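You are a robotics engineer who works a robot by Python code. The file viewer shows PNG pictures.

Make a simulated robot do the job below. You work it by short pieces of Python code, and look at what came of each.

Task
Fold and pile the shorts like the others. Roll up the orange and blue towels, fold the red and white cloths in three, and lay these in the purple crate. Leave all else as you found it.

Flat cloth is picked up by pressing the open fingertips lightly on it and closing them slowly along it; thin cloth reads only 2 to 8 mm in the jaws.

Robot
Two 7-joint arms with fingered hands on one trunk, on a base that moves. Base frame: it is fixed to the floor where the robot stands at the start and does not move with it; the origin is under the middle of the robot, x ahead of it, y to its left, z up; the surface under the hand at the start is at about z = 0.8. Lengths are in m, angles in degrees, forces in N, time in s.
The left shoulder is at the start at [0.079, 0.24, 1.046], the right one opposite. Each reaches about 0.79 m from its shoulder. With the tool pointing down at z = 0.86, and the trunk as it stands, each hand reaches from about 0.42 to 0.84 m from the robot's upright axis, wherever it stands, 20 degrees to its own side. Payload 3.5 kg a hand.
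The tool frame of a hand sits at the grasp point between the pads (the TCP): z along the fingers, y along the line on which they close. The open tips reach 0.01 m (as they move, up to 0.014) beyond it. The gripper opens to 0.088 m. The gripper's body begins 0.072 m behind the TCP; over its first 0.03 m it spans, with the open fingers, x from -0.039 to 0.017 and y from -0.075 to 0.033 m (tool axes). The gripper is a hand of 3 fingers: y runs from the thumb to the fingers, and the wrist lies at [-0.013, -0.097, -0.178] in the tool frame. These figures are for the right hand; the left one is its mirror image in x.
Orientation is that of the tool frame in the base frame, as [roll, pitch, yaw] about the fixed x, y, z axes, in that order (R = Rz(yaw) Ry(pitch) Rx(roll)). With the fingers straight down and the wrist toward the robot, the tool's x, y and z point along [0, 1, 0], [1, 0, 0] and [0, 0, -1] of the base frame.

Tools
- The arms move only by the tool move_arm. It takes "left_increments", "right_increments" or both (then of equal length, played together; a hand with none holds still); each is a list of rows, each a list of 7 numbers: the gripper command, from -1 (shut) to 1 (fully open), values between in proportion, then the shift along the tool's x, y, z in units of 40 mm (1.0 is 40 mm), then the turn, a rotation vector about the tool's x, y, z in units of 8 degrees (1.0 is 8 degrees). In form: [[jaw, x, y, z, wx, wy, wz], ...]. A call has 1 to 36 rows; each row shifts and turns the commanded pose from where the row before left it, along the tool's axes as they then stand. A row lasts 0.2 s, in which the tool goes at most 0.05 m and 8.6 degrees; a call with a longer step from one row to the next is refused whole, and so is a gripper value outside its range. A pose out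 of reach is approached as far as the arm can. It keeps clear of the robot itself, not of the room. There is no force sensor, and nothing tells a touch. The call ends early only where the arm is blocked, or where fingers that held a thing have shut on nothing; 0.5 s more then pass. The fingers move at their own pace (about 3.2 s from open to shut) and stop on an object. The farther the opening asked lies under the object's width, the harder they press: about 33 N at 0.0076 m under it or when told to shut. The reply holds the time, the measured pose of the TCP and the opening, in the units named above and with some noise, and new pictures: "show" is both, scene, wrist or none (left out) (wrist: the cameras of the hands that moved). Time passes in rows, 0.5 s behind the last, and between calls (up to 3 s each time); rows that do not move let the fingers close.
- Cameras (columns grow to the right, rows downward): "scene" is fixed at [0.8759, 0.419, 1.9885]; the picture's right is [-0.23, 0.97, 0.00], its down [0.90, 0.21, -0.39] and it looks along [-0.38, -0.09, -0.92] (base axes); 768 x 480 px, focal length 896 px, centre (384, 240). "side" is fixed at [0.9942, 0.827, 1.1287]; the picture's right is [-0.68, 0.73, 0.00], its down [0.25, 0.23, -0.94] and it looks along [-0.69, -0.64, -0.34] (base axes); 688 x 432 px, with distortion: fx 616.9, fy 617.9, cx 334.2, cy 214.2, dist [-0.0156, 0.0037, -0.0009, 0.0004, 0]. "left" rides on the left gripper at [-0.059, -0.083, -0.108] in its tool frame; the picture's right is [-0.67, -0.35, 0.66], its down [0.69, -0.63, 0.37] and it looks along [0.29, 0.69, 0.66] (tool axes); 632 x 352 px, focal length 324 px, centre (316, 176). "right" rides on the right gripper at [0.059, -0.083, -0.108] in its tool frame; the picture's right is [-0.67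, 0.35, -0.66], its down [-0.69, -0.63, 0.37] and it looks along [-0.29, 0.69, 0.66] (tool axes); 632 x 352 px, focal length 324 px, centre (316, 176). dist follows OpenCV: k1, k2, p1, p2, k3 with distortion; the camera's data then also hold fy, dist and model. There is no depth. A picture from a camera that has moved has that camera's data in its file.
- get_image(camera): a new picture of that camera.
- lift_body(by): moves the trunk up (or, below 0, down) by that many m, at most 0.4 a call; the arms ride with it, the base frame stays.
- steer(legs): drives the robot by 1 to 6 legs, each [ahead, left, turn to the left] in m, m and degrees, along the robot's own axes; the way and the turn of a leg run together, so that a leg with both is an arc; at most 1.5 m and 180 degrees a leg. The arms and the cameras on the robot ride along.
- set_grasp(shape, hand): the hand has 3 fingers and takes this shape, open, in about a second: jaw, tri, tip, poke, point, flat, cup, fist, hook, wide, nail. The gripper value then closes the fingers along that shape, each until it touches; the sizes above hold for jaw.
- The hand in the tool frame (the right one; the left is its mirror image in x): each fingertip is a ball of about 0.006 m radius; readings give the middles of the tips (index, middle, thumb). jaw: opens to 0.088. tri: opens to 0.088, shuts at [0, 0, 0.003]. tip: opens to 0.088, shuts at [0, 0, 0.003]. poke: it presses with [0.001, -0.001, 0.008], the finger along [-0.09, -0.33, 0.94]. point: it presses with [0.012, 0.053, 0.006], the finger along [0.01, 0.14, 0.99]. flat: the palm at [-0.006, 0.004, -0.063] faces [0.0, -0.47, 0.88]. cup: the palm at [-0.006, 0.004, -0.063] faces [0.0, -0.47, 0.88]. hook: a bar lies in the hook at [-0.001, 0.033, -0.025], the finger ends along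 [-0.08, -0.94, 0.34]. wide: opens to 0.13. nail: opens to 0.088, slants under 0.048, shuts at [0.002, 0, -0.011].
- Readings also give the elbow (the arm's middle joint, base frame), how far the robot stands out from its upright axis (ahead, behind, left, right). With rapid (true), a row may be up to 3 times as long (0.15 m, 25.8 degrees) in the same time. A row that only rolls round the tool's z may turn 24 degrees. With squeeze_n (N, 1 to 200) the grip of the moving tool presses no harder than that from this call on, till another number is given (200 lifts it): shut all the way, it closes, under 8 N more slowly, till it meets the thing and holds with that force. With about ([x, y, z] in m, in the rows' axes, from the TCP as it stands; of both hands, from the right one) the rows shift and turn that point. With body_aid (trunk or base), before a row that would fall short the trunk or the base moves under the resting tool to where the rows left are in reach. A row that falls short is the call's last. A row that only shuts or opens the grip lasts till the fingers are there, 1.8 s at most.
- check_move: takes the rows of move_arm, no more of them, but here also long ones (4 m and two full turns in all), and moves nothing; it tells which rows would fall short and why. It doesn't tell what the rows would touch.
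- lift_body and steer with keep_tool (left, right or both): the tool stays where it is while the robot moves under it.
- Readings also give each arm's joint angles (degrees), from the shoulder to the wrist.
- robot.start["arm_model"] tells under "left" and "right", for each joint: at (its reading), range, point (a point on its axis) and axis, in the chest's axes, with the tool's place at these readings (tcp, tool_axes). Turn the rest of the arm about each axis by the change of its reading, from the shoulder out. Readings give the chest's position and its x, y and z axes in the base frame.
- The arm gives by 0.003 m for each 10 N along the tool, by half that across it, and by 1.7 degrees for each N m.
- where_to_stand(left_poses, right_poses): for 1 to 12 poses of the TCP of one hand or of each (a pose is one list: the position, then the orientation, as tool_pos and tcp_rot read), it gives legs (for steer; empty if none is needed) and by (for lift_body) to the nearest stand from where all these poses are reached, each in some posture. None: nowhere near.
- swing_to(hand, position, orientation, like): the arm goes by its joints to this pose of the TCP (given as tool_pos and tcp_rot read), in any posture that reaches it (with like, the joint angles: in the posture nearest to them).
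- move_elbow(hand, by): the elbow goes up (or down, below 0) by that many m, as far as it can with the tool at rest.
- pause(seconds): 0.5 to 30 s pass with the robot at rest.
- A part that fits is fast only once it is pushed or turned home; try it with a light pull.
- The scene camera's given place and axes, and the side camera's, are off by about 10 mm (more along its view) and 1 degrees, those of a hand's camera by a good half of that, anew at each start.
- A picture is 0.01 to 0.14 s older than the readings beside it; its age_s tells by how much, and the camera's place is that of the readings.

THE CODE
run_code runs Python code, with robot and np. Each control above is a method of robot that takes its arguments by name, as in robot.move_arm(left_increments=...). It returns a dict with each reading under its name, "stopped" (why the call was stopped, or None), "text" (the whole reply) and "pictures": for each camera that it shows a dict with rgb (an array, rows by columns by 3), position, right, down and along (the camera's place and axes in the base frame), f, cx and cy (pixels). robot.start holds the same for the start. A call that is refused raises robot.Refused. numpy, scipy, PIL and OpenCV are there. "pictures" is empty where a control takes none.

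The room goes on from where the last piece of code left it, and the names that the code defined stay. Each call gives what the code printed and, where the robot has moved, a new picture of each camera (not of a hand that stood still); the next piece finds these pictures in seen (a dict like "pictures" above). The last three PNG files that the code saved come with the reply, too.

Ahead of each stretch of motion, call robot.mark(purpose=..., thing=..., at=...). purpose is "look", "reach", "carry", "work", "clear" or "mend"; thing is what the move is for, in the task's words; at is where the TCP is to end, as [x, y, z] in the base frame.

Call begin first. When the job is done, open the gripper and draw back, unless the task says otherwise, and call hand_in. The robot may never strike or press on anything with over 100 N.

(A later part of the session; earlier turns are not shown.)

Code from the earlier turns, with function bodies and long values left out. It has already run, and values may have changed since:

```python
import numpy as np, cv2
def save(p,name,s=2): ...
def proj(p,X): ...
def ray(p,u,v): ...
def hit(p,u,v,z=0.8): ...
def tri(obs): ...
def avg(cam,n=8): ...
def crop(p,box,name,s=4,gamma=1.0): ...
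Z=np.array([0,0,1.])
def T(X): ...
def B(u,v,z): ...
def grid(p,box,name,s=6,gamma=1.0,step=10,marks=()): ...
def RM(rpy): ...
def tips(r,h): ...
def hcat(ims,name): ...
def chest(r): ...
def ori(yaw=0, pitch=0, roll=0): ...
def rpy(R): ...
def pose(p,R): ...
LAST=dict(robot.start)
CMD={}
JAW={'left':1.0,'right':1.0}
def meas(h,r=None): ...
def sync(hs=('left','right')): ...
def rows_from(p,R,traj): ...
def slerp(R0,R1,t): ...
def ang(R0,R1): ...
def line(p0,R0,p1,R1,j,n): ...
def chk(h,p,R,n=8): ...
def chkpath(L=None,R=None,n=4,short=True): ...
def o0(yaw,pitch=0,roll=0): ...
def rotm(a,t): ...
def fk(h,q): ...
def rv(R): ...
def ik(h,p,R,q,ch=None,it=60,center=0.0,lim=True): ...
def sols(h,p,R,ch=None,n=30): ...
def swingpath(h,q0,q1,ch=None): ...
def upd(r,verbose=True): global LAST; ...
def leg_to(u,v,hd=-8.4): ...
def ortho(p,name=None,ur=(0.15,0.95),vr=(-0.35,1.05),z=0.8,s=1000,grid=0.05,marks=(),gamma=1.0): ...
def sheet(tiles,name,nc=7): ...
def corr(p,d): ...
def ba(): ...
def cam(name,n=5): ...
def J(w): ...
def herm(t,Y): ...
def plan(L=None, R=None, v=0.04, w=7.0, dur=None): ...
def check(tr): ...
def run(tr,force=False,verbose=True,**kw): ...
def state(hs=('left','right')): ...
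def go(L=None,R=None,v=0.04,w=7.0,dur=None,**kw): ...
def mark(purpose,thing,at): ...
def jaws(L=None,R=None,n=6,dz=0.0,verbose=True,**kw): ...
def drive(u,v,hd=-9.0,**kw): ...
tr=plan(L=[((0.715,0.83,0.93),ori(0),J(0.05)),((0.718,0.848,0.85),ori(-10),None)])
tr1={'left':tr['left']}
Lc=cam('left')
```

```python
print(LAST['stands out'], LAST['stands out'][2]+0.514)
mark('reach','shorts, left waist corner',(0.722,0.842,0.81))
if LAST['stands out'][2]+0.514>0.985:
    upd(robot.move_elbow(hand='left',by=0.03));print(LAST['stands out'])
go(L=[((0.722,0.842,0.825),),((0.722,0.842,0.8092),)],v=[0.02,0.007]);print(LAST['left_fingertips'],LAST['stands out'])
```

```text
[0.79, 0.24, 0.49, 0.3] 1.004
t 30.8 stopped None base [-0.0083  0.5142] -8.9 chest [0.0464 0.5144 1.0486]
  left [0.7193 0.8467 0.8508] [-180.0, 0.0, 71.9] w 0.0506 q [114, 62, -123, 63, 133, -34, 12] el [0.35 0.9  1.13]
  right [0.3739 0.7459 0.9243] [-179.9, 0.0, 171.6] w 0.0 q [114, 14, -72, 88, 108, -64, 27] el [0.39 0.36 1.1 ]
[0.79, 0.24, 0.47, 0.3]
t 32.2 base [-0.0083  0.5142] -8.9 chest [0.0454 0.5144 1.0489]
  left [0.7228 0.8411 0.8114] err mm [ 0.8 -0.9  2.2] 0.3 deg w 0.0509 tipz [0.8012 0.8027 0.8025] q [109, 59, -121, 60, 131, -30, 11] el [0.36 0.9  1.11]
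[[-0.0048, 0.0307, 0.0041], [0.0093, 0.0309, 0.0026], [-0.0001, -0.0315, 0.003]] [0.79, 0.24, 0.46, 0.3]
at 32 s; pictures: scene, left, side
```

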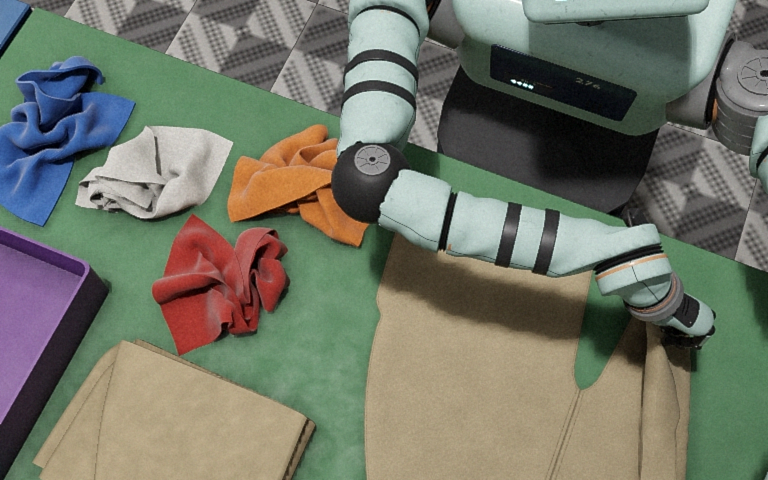

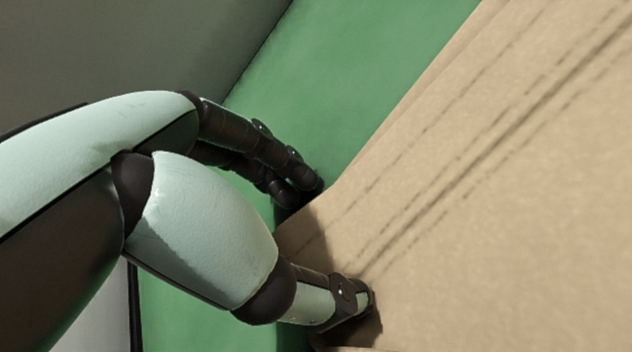

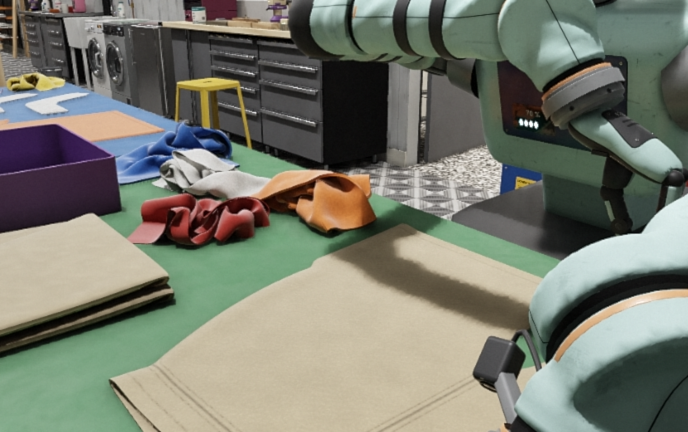

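```python
def wid(j): return (j+1)/2*0.088
def pinch(hands,anchor=1.0,dz=0.0005,w1=0.0,verbose=True,extra=2,**kw):
    # anchor +1: thumb stays; -1: fingers stay; 0: centred
    n=int(np.ceil(max(wid(JAW[h])-w1 for h in hands)/0.005));tr={}
    for h in hands:
        p,Q=CMD[h];w0=wid(JAW[h]);a=anchor[h] if isinstance(anchor,dict) else anchor;y=Q[:,1].copy();y[2]=0;x=[]
        for k in range(1,n+1):
            w=w0+(w1-w0)*k/n;x.append((p-a*y*(w0-w)/2*0.95+Z*dz*k/n,Q,J(w)))
        tr[h]=x+[x[-1]]*extra
    return run(tr,force=True,verbose=verbose,**kw)
mark('reach','shorts, left waist corner',(0.70,0.846,0.81));pinch(['left'],anchor=0.8);print(LAST['left_fingertips'])
```

```text
t 35.1 base [-0.0083  0.5142] -8.9 chest [0.0448 0.5142 1.0489]
  left [0.7042 0.8443 0.8124] err mm [ 0.9 -1.   2.7] 0.3 deg w 0.0 tipz [0.8032 0.8037 0.8022] q [112, 62, -125, 67, 126, -27, 15] el [0.35 0.91 1.12]
[[-0.0062, 0.0016, 0.0032], [0.0105, -0.0015, 0.0027], [-0.0012, -0.0096, 0.0042]]
at 35 s; pictures: scene, left, side
```

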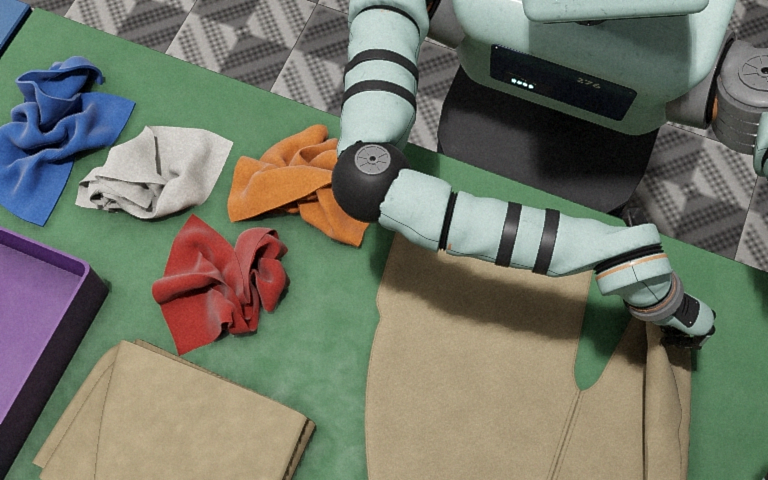

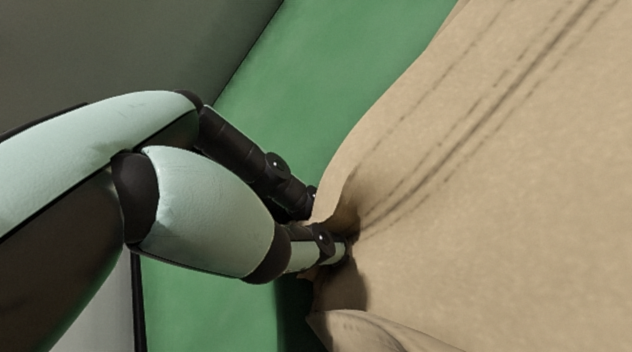

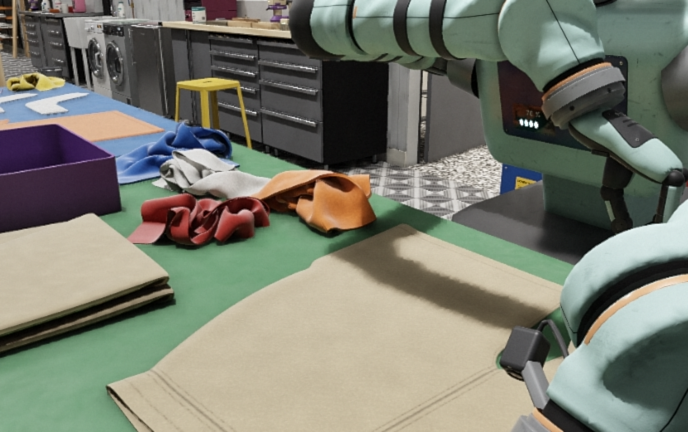

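```python
Sc=cam('scene');Dc=cam('side');hcat([ortho(Sc,None,(0.18,0.85),(0.3,0.9),0.806,1200),ortho(Dc,None,(0.18,0.85),(0.3,0.9),0.808,1200)],'a.png')
```

```text
at 35 s; pictures: a.png
```

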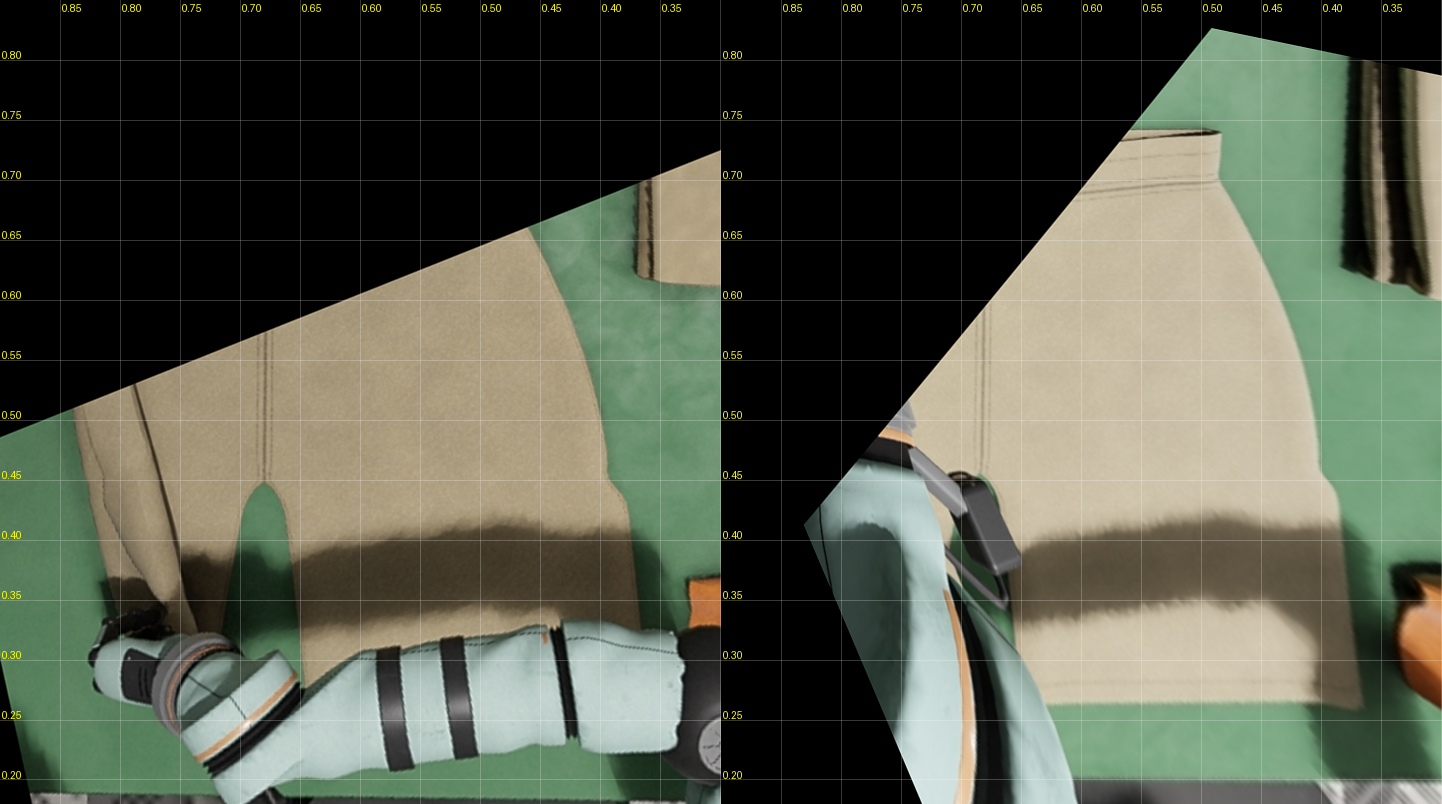

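```python
tr=plan(L=[((0.70,0.80,0.905),ori(-20)),((0.695,0.69,0.955),ori(-35,5)),((0.695,0.575,0.92),ori(-50,15)),((0.698,0.53,0.875),ori(-55,18))],
        R=[((0.365,0.725,0.99),ori(90)),((0.345,0.65,1.03),ori(90,5)),((0.33,0.515,0.97),ori(90,18)),((0.322,0.465,0.90),ori(90,25))],v=0.03)
print(len(tr['left']));mark('work','shorts, fold left half onto right half',(0.698,0.53,0.875));run(tr)
```

```text
17
t 40.0 base [-0.0083  0.5142] -8.9 chest [0.0465 0.5124 1.0469]
  left [0.6983 0.5297 0.8747] err mm [ 0.3 -0.3 -0.3] 0.1 deg w 0.0 tipz [0.8663 0.8661 0.8634] q [104, 44, -91, 67, 133, -28, -22] el [0.4  0.83 1.08]
  right [0.3217 0.4648 0.8995] err mm [-0.3 -0.2 -0.5] 0.2 deg w 0.0 tipz [0.8927 0.893  0.8906] q [62, 74, -46, 145, 106, -39, -4] el [0.26 0.02 1.  ]
at 40 s; pictures: scene, right, left, side
```

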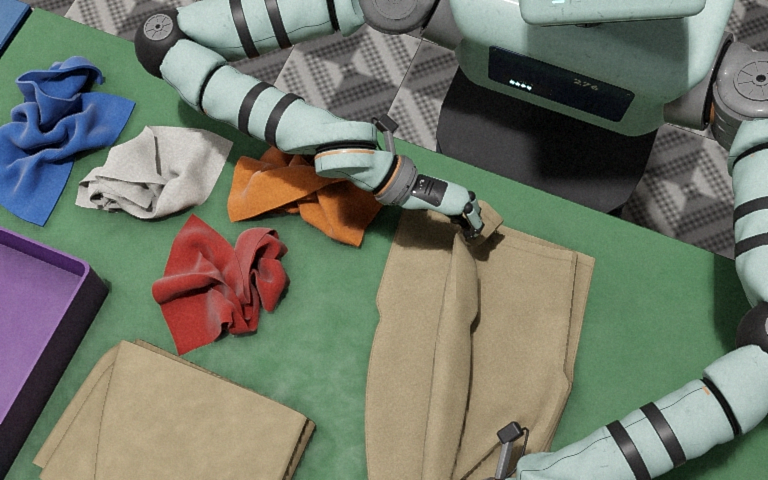

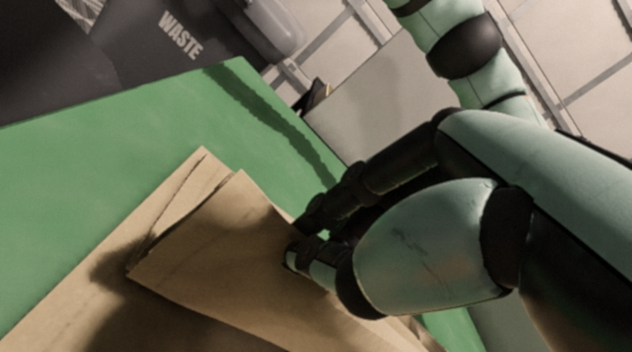

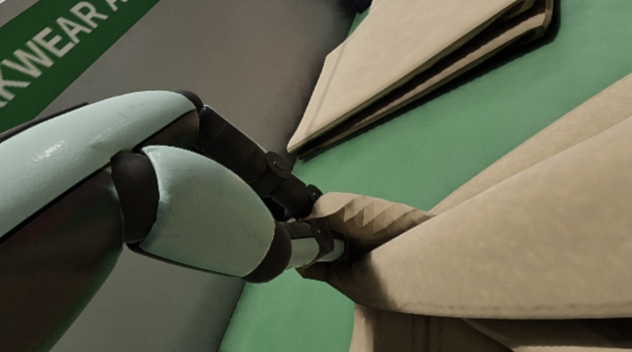

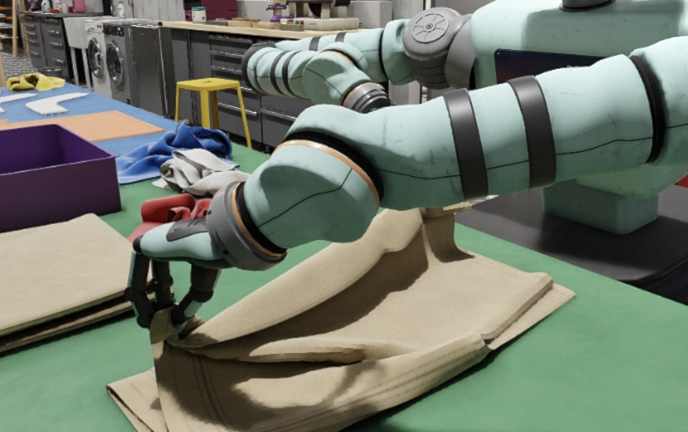

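```python
Sc=cam('scene');Dc=cam('side');crop(Sc,(340,160,640,480),'a.png',3.2,0.8);crop(Dc,(80,170,600,432),'b.png',2.8,0.8);save(cam('left'),'c.png',2.2)
```

```text
at 40 s; pictures: a.png, b.png, c.png
```

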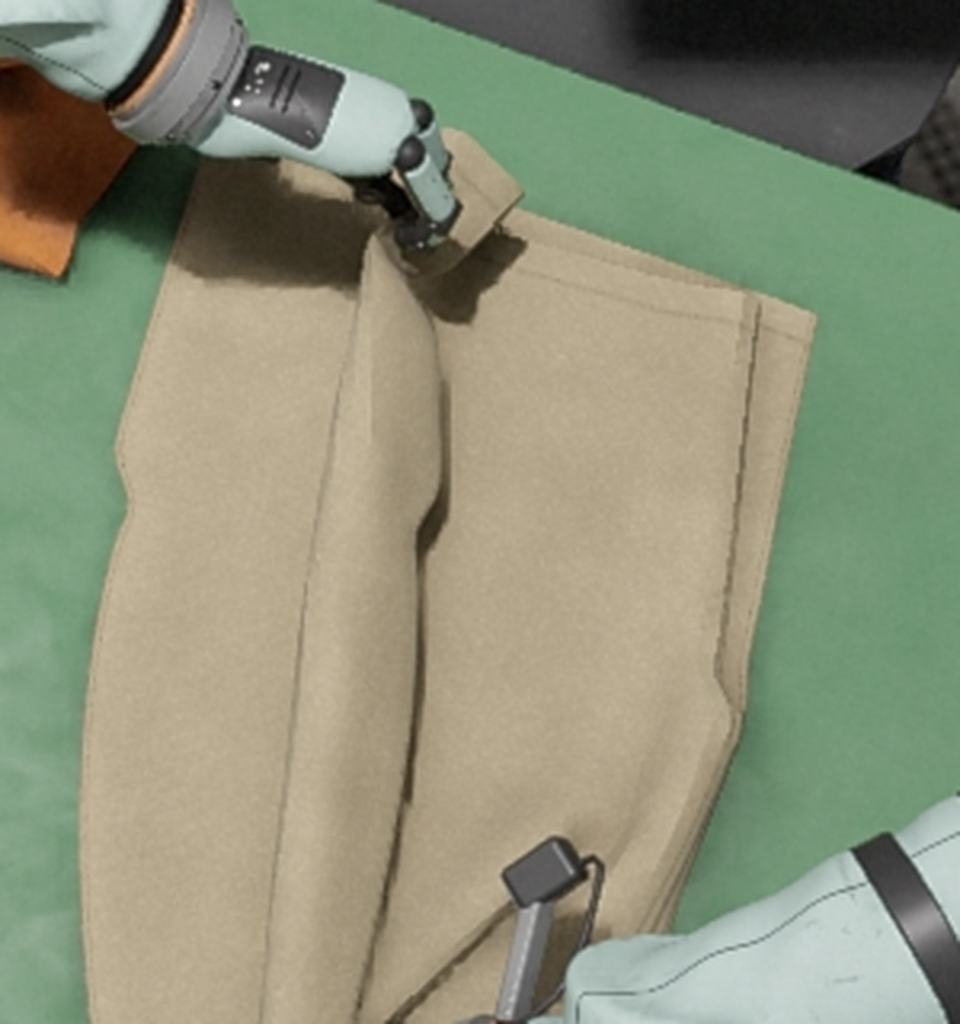

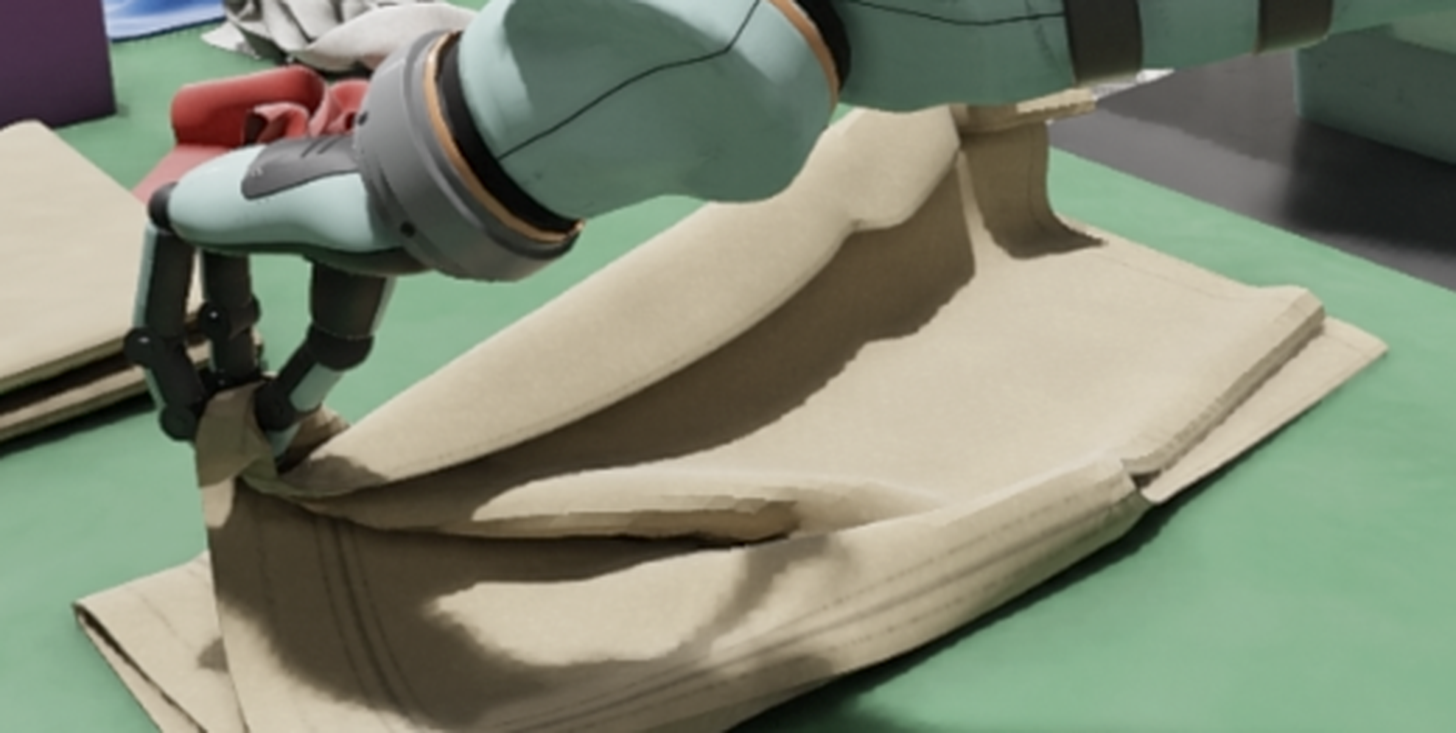

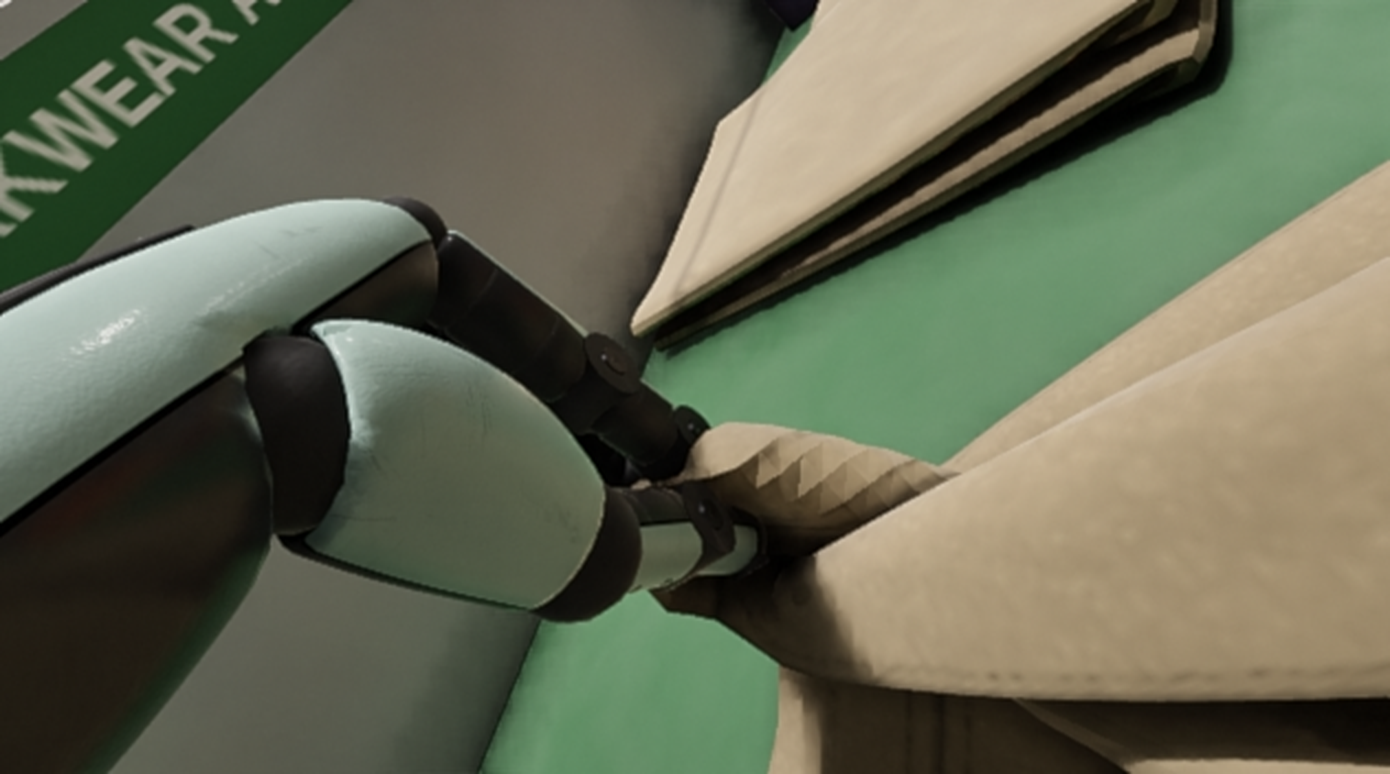

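```python
tr=plan(L=[((0.692,0.512,0.826),ori(-45,15))],R=[((0.322,0.432,0.832),ori(90,22))],v=0.02)
mark('work','shorts, lay left half down',(0.692,0.512,0.826));run(tr)
Sc=cam('scene');Dc=cam('side');crop(Sc,(300,160,640,480),'a.png',3,0.8);crop(Dc,(80,170,600,432),'b.png',2.8,0.8)
```

```text
t 41.9 base [-0.0083  0.5142] -8.9 chest [0.0448 0.5119 1.0501]
  left [0.6936 0.5115 0.8267] err mm [ 1.6 -0.5  0.7] 0.3 deg w 0.0 tipz [0.8181 0.8183 0.8156] q [114, 36, -117, 69, 125, -8, -1] el [0.4  0.78 1.11]
  right [0.3218 0.4316 0.8312] err mm [-0.2 -0.4 -0.8] 0.4 deg w 0.0 tipz [0.824  0.8246 0.8225] q [49, 76, -48, 141, 107, -38, -22] el [0.23 0.01 0.98]
at 42 s; pictures: scene, right, left, side, a.png, b.png
```

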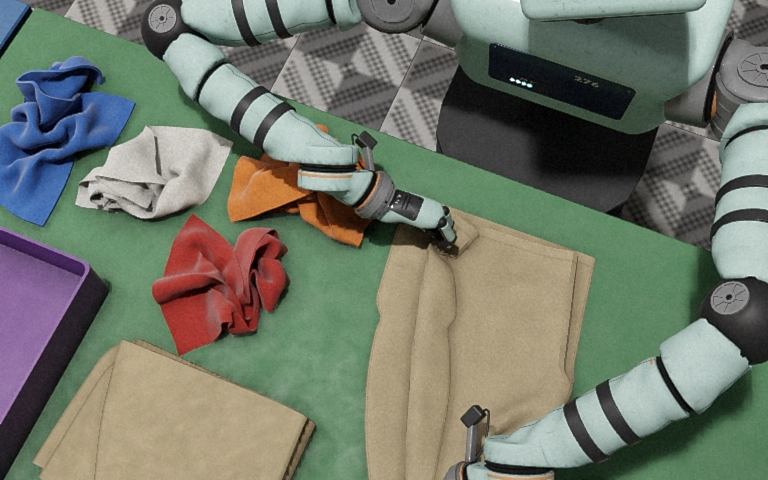

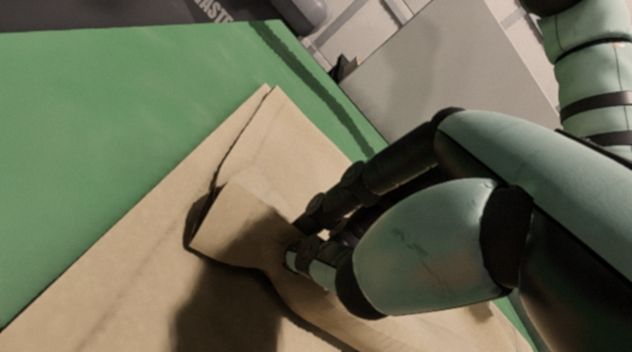

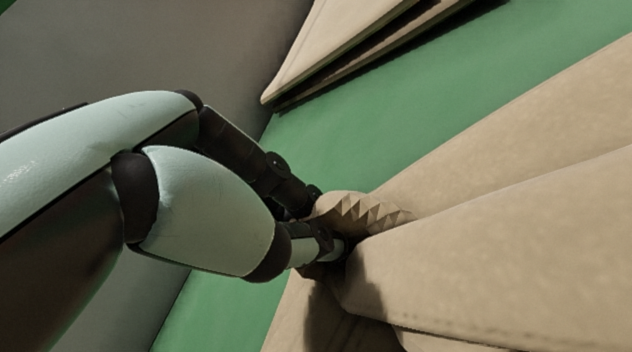

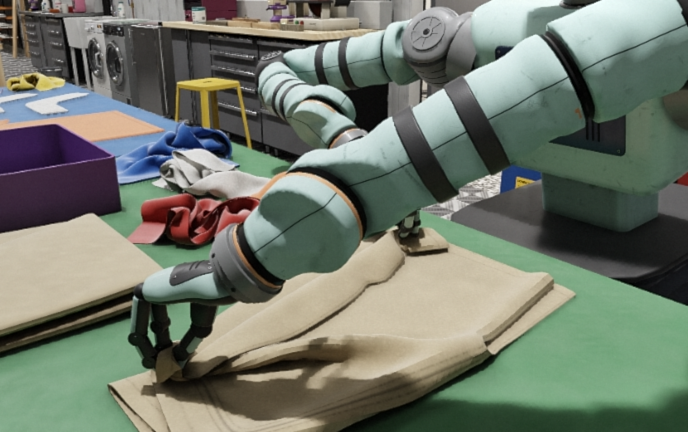

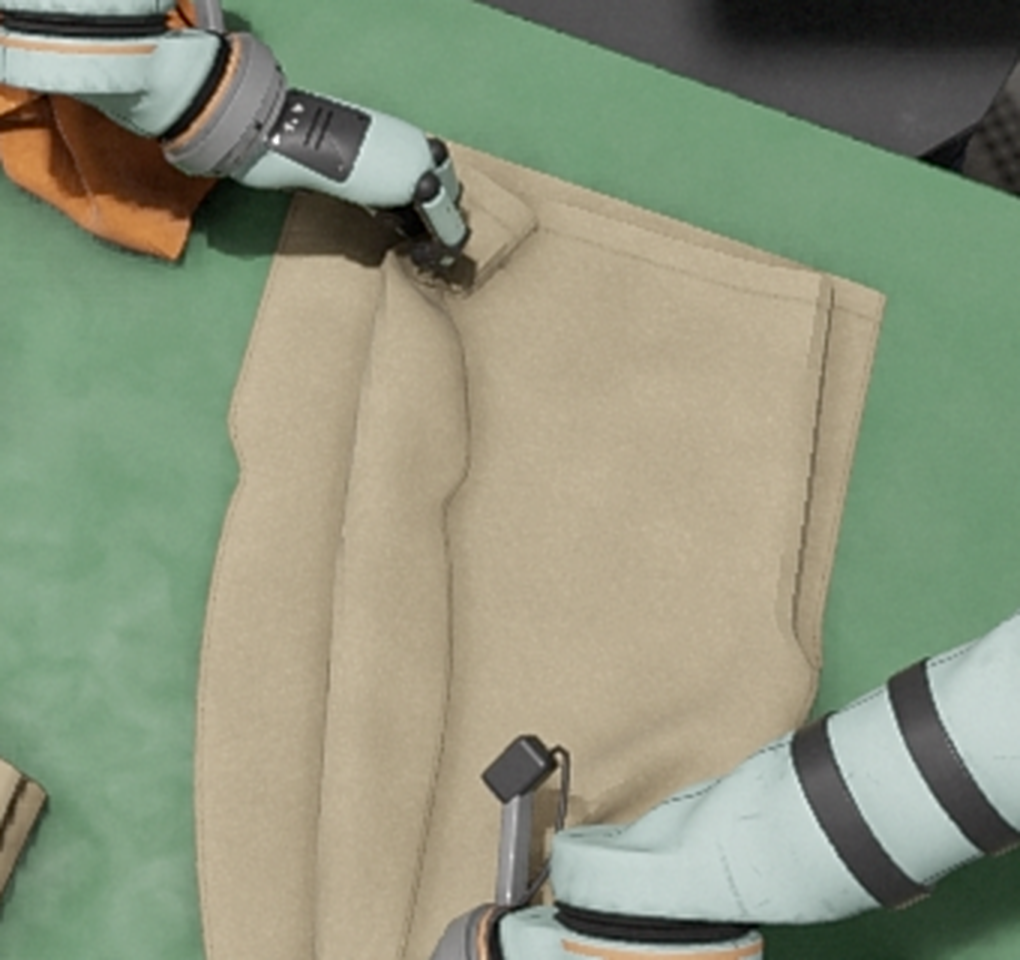

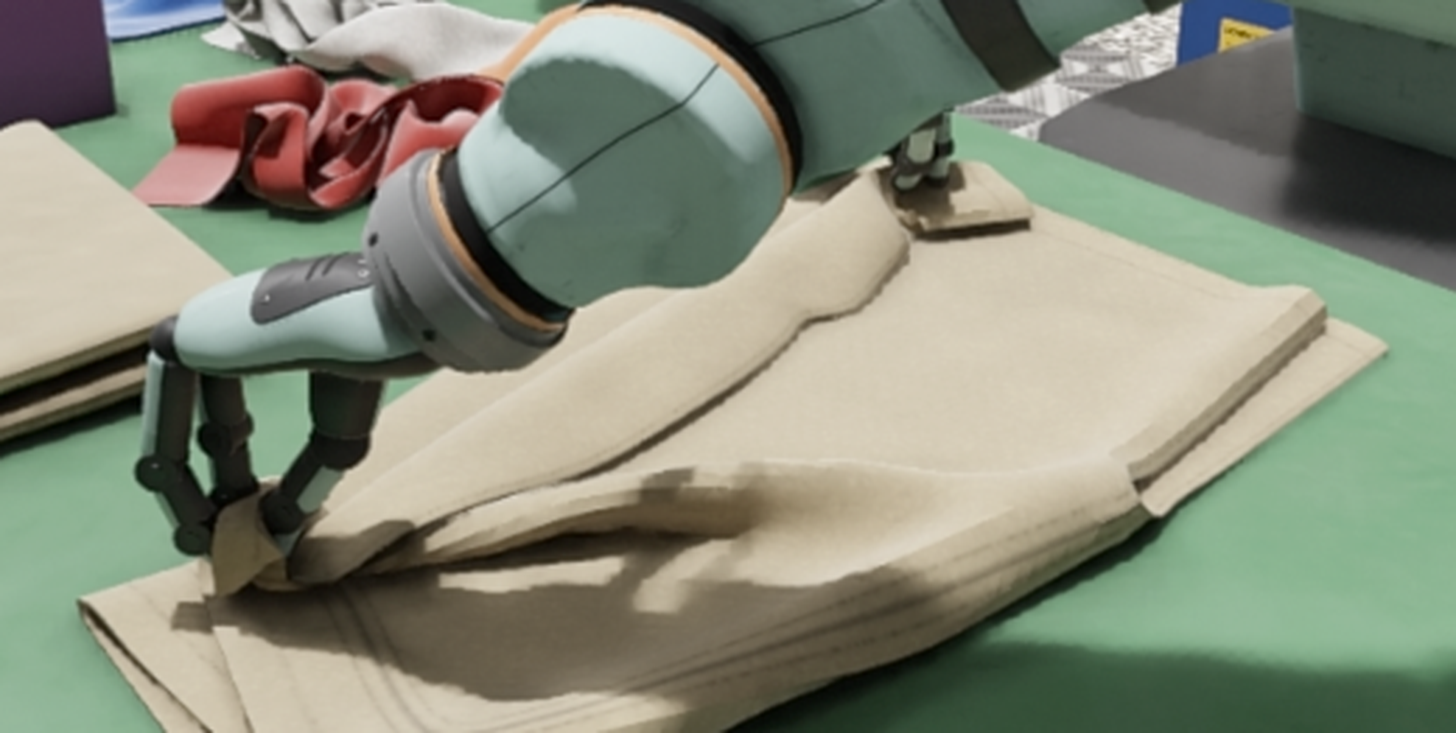

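```python
mark('clear','shorts',(0.322,0.432,0.826))
go(L=[((0.695,0.505,0.83),ori(-45,8),J(0.045))],R=[((0.322,0.436,0.824),ori(90,0),J(0.04))],v=0.02,dur=7)
Sc=cam('scene');Dc=cam('side');crop(Sc,(300,160,640,480),'a.png',3,0.8);crop(Dc,(80,170,600,432),'b.png',2.8,0.8)
```

```text
t 43.7 base [-0.0083  0.5142] -8.9 chest [0.0452 0.5123 1.05  ]
  left [0.6958 0.504  0.83  ] err mm [ 0.8 -1.   0. ] 0.2 deg w 0.0461 tipz [0.8239 0.8252 0.818 ] q [114, 32, -114, 62, 130, -22, 1] el [0.4  0.76 1.11]
  right [0.3217 0.4363 0.8233] err mm [-0.3  0.3 -0.7] 0.3 deg w 0.0406 tipz [0.8141 0.814  0.815 ] q [71, 67, -61, 142, 96, -64, 16] el [0.3  0.05 1.  ]
at 44 s; pictures: scene, right, left, side, a.png, b.png
```

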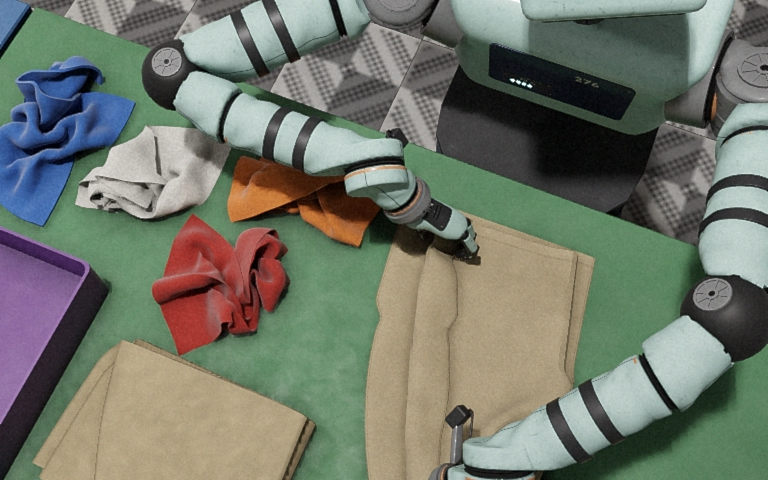

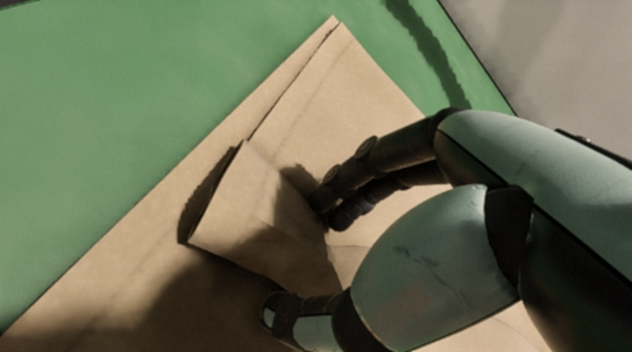

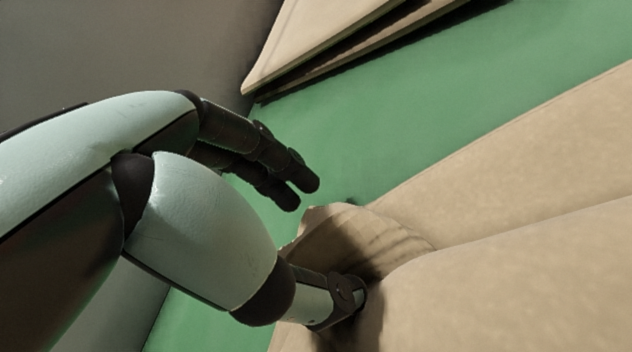

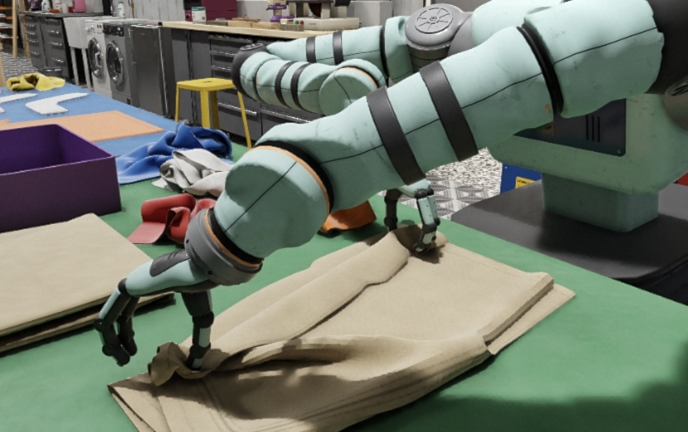

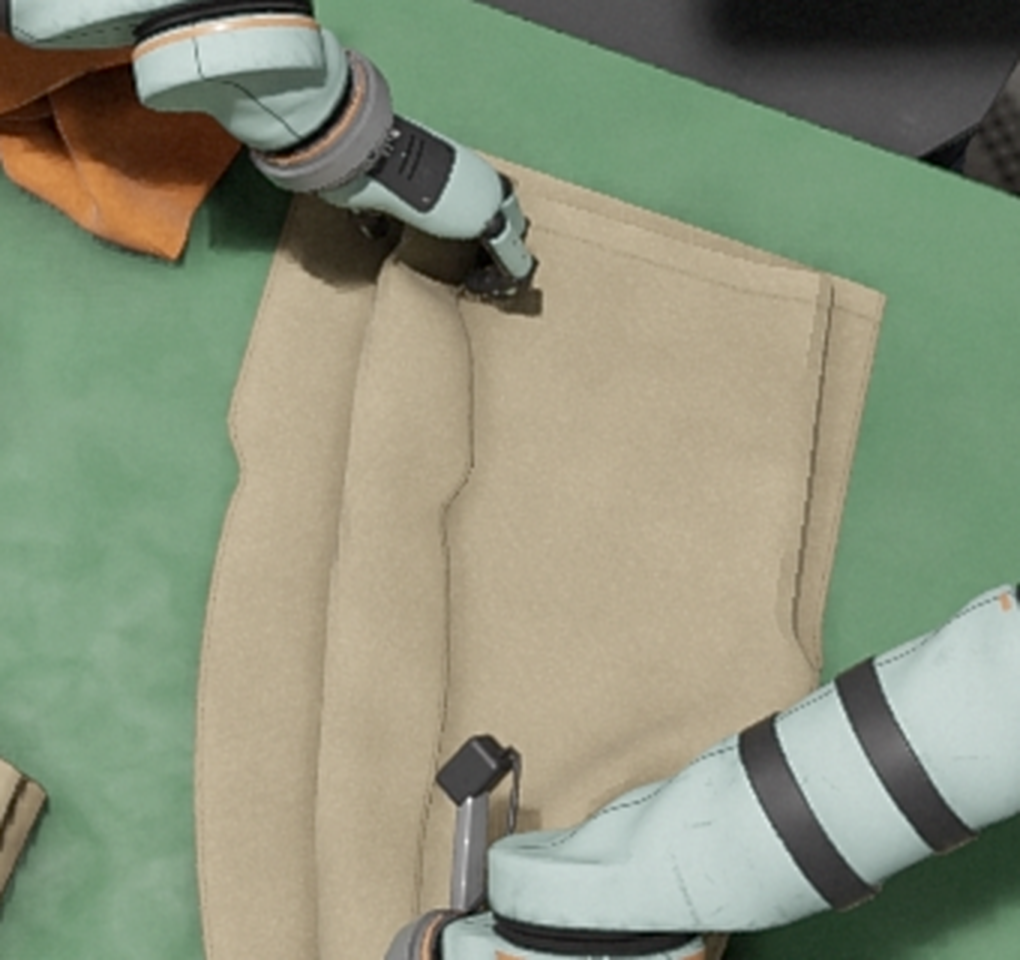

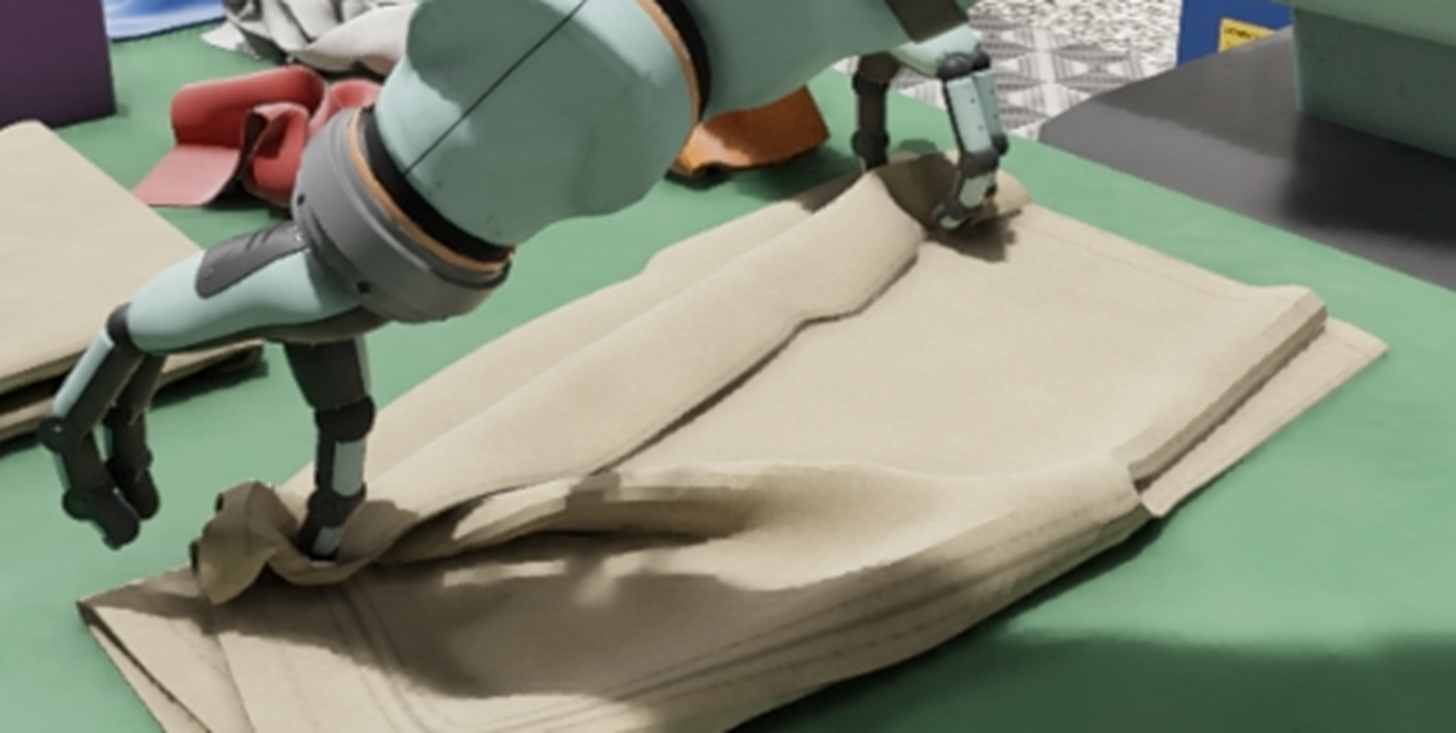

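```python
mark('work','shorts, stroke side edge open',(0.335,0.335,0.82))
tr=plan(L=[((0.696,0.504,0.8225),ori(-45,8)),((0.705,0.44,0.822),)],R=[((0.325,0.436,0.8185),ori(90,-3)),((0.335,0.345,0.8175),ori(90,-8))],v=[0.01,0.012])
run(tr)
Sc=cam('scene');Dc=cam('side');crop(Sc,(300,160,640,480),'a.png',3,0.8);crop(Dc,(80,170,600,432),'b.png',2.8,0.8)
```

```text
t 46.4 base [-0.0083  0.5142] -8.9 chest [0.0451 0.512  1.0495]
  left [0.706  0.4385 0.8221] err mm [ 1.  -1.5  0.1] 0.2 deg w 0.0451 tipz [0.8158 0.8171 0.8098] q [111, 19, -110, 44, 135, -29, 0] el [0.4  0.7  1.07]
  right [0.3344 0.3451 0.8174] err mm [-0.6  0.1 -0.1] 0.3 deg w 0.04 tipz [0.8051 0.8047 0.8127] q [68, 84, -59, 142, 109, -64, -1] el [0.24 0.01 1.05]
at 46 s; pictures: scene, right, left, side, a.png, b.png
```

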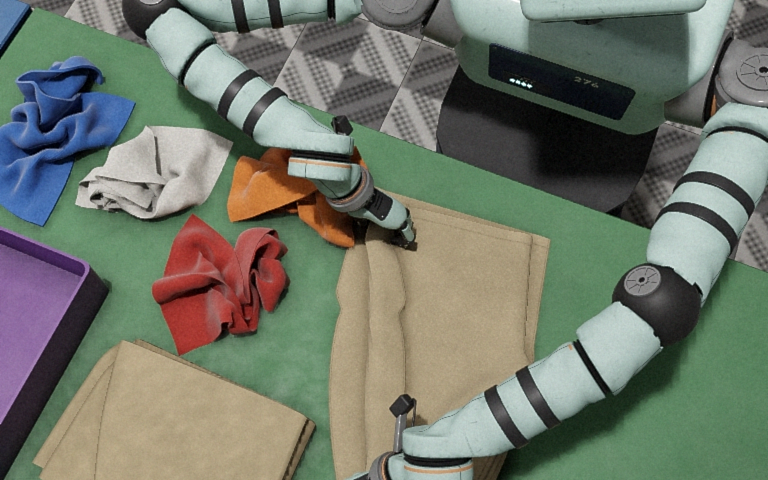

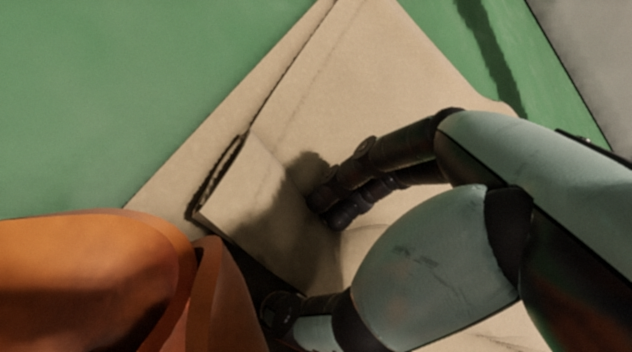

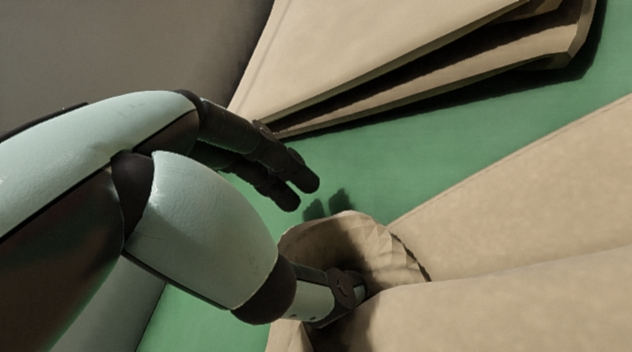

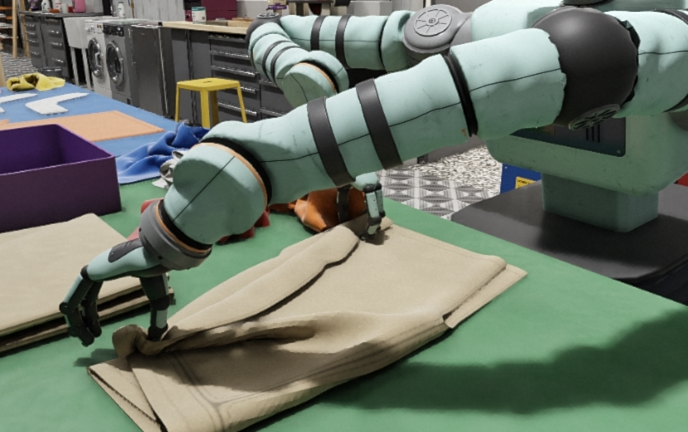

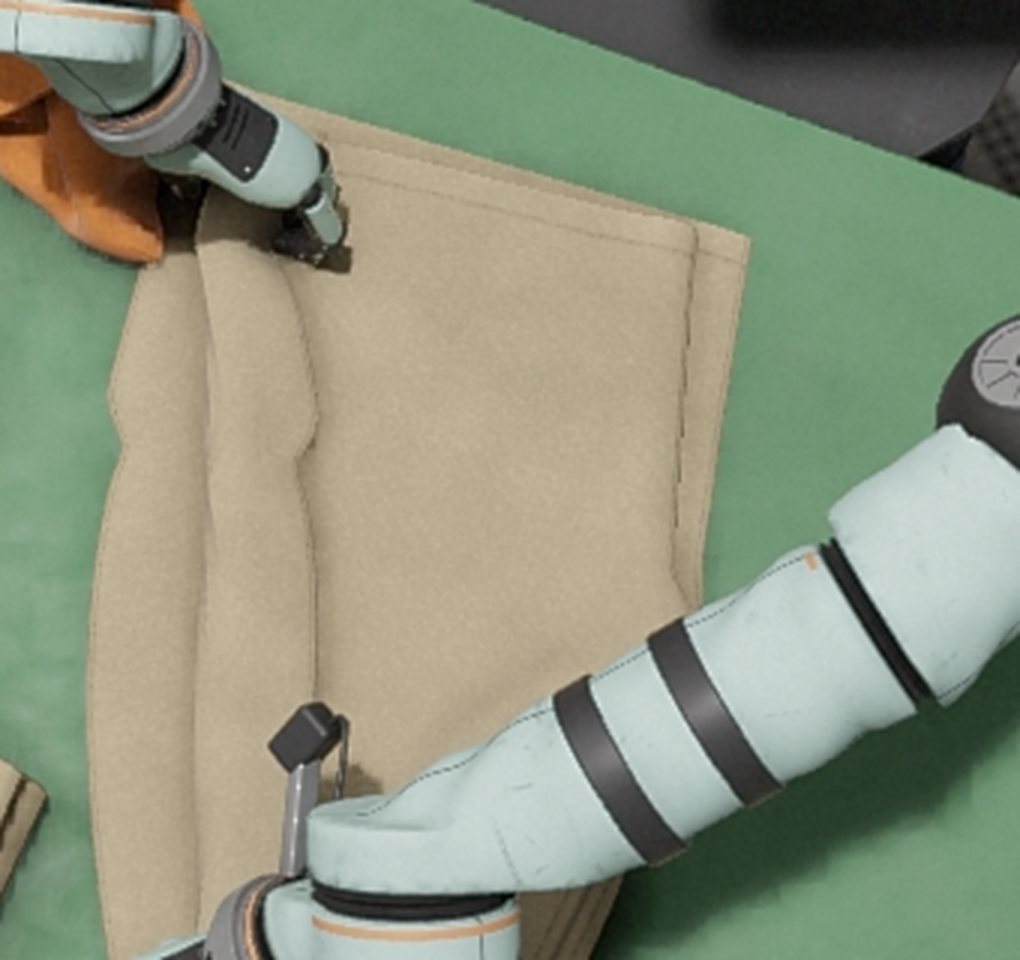

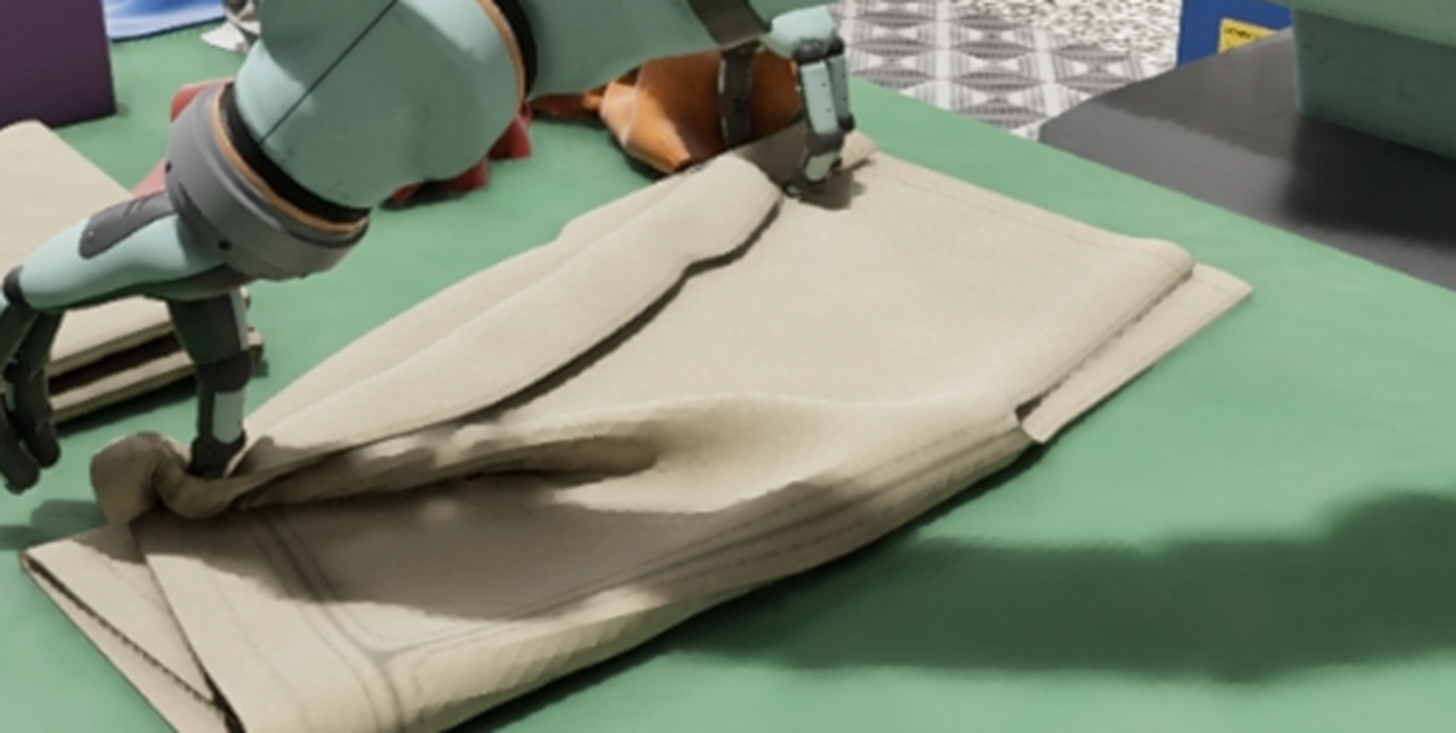

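```python
mark('mend','shorts, slide back',(0.34,0.45,0.87))
tr=plan(L=[((0.70,0.525,0.8215),),((0.70,0.535,0.875),ori(-40,5))],R=[((0.335,0.445,0.8172),),((0.345,0.44,0.87),ori(90,0))],v=[0.015,0.02])
run(tr)
Sc=cam('scene');Dc=cam('side');crop(Sc,(300,160,640,480),'a.png',3,0.8);crop(Dc,(60,170,600,432),'b.png',2.7,0.8)
```

```text
t 49.3 base [-0.0083  0.5142] -8.9 chest [0.0451 0.5123 1.0504]
  left [0.7008 0.5348 0.8752] err mm [ 0.8 -0.2  0.2] 0.1 deg w 0.0451 tipz [0.8676 0.8689 0.8647] q [120, 36, -116, 64, 133, -29, 8] el [0.4  0.77 1.14]
  right [0.3445 0.4396 0.8695] err mm [-0.5 -0.4 -0.5] 0.2 deg w 0.0403 tipz [0.8597 0.8603 0.8611] q [78, 68, -57, 139, 108, -66, 15] el [0.31 0.06 1.03]
at 49 s; pictures: scene, right, left, side, a.png, b.png
```

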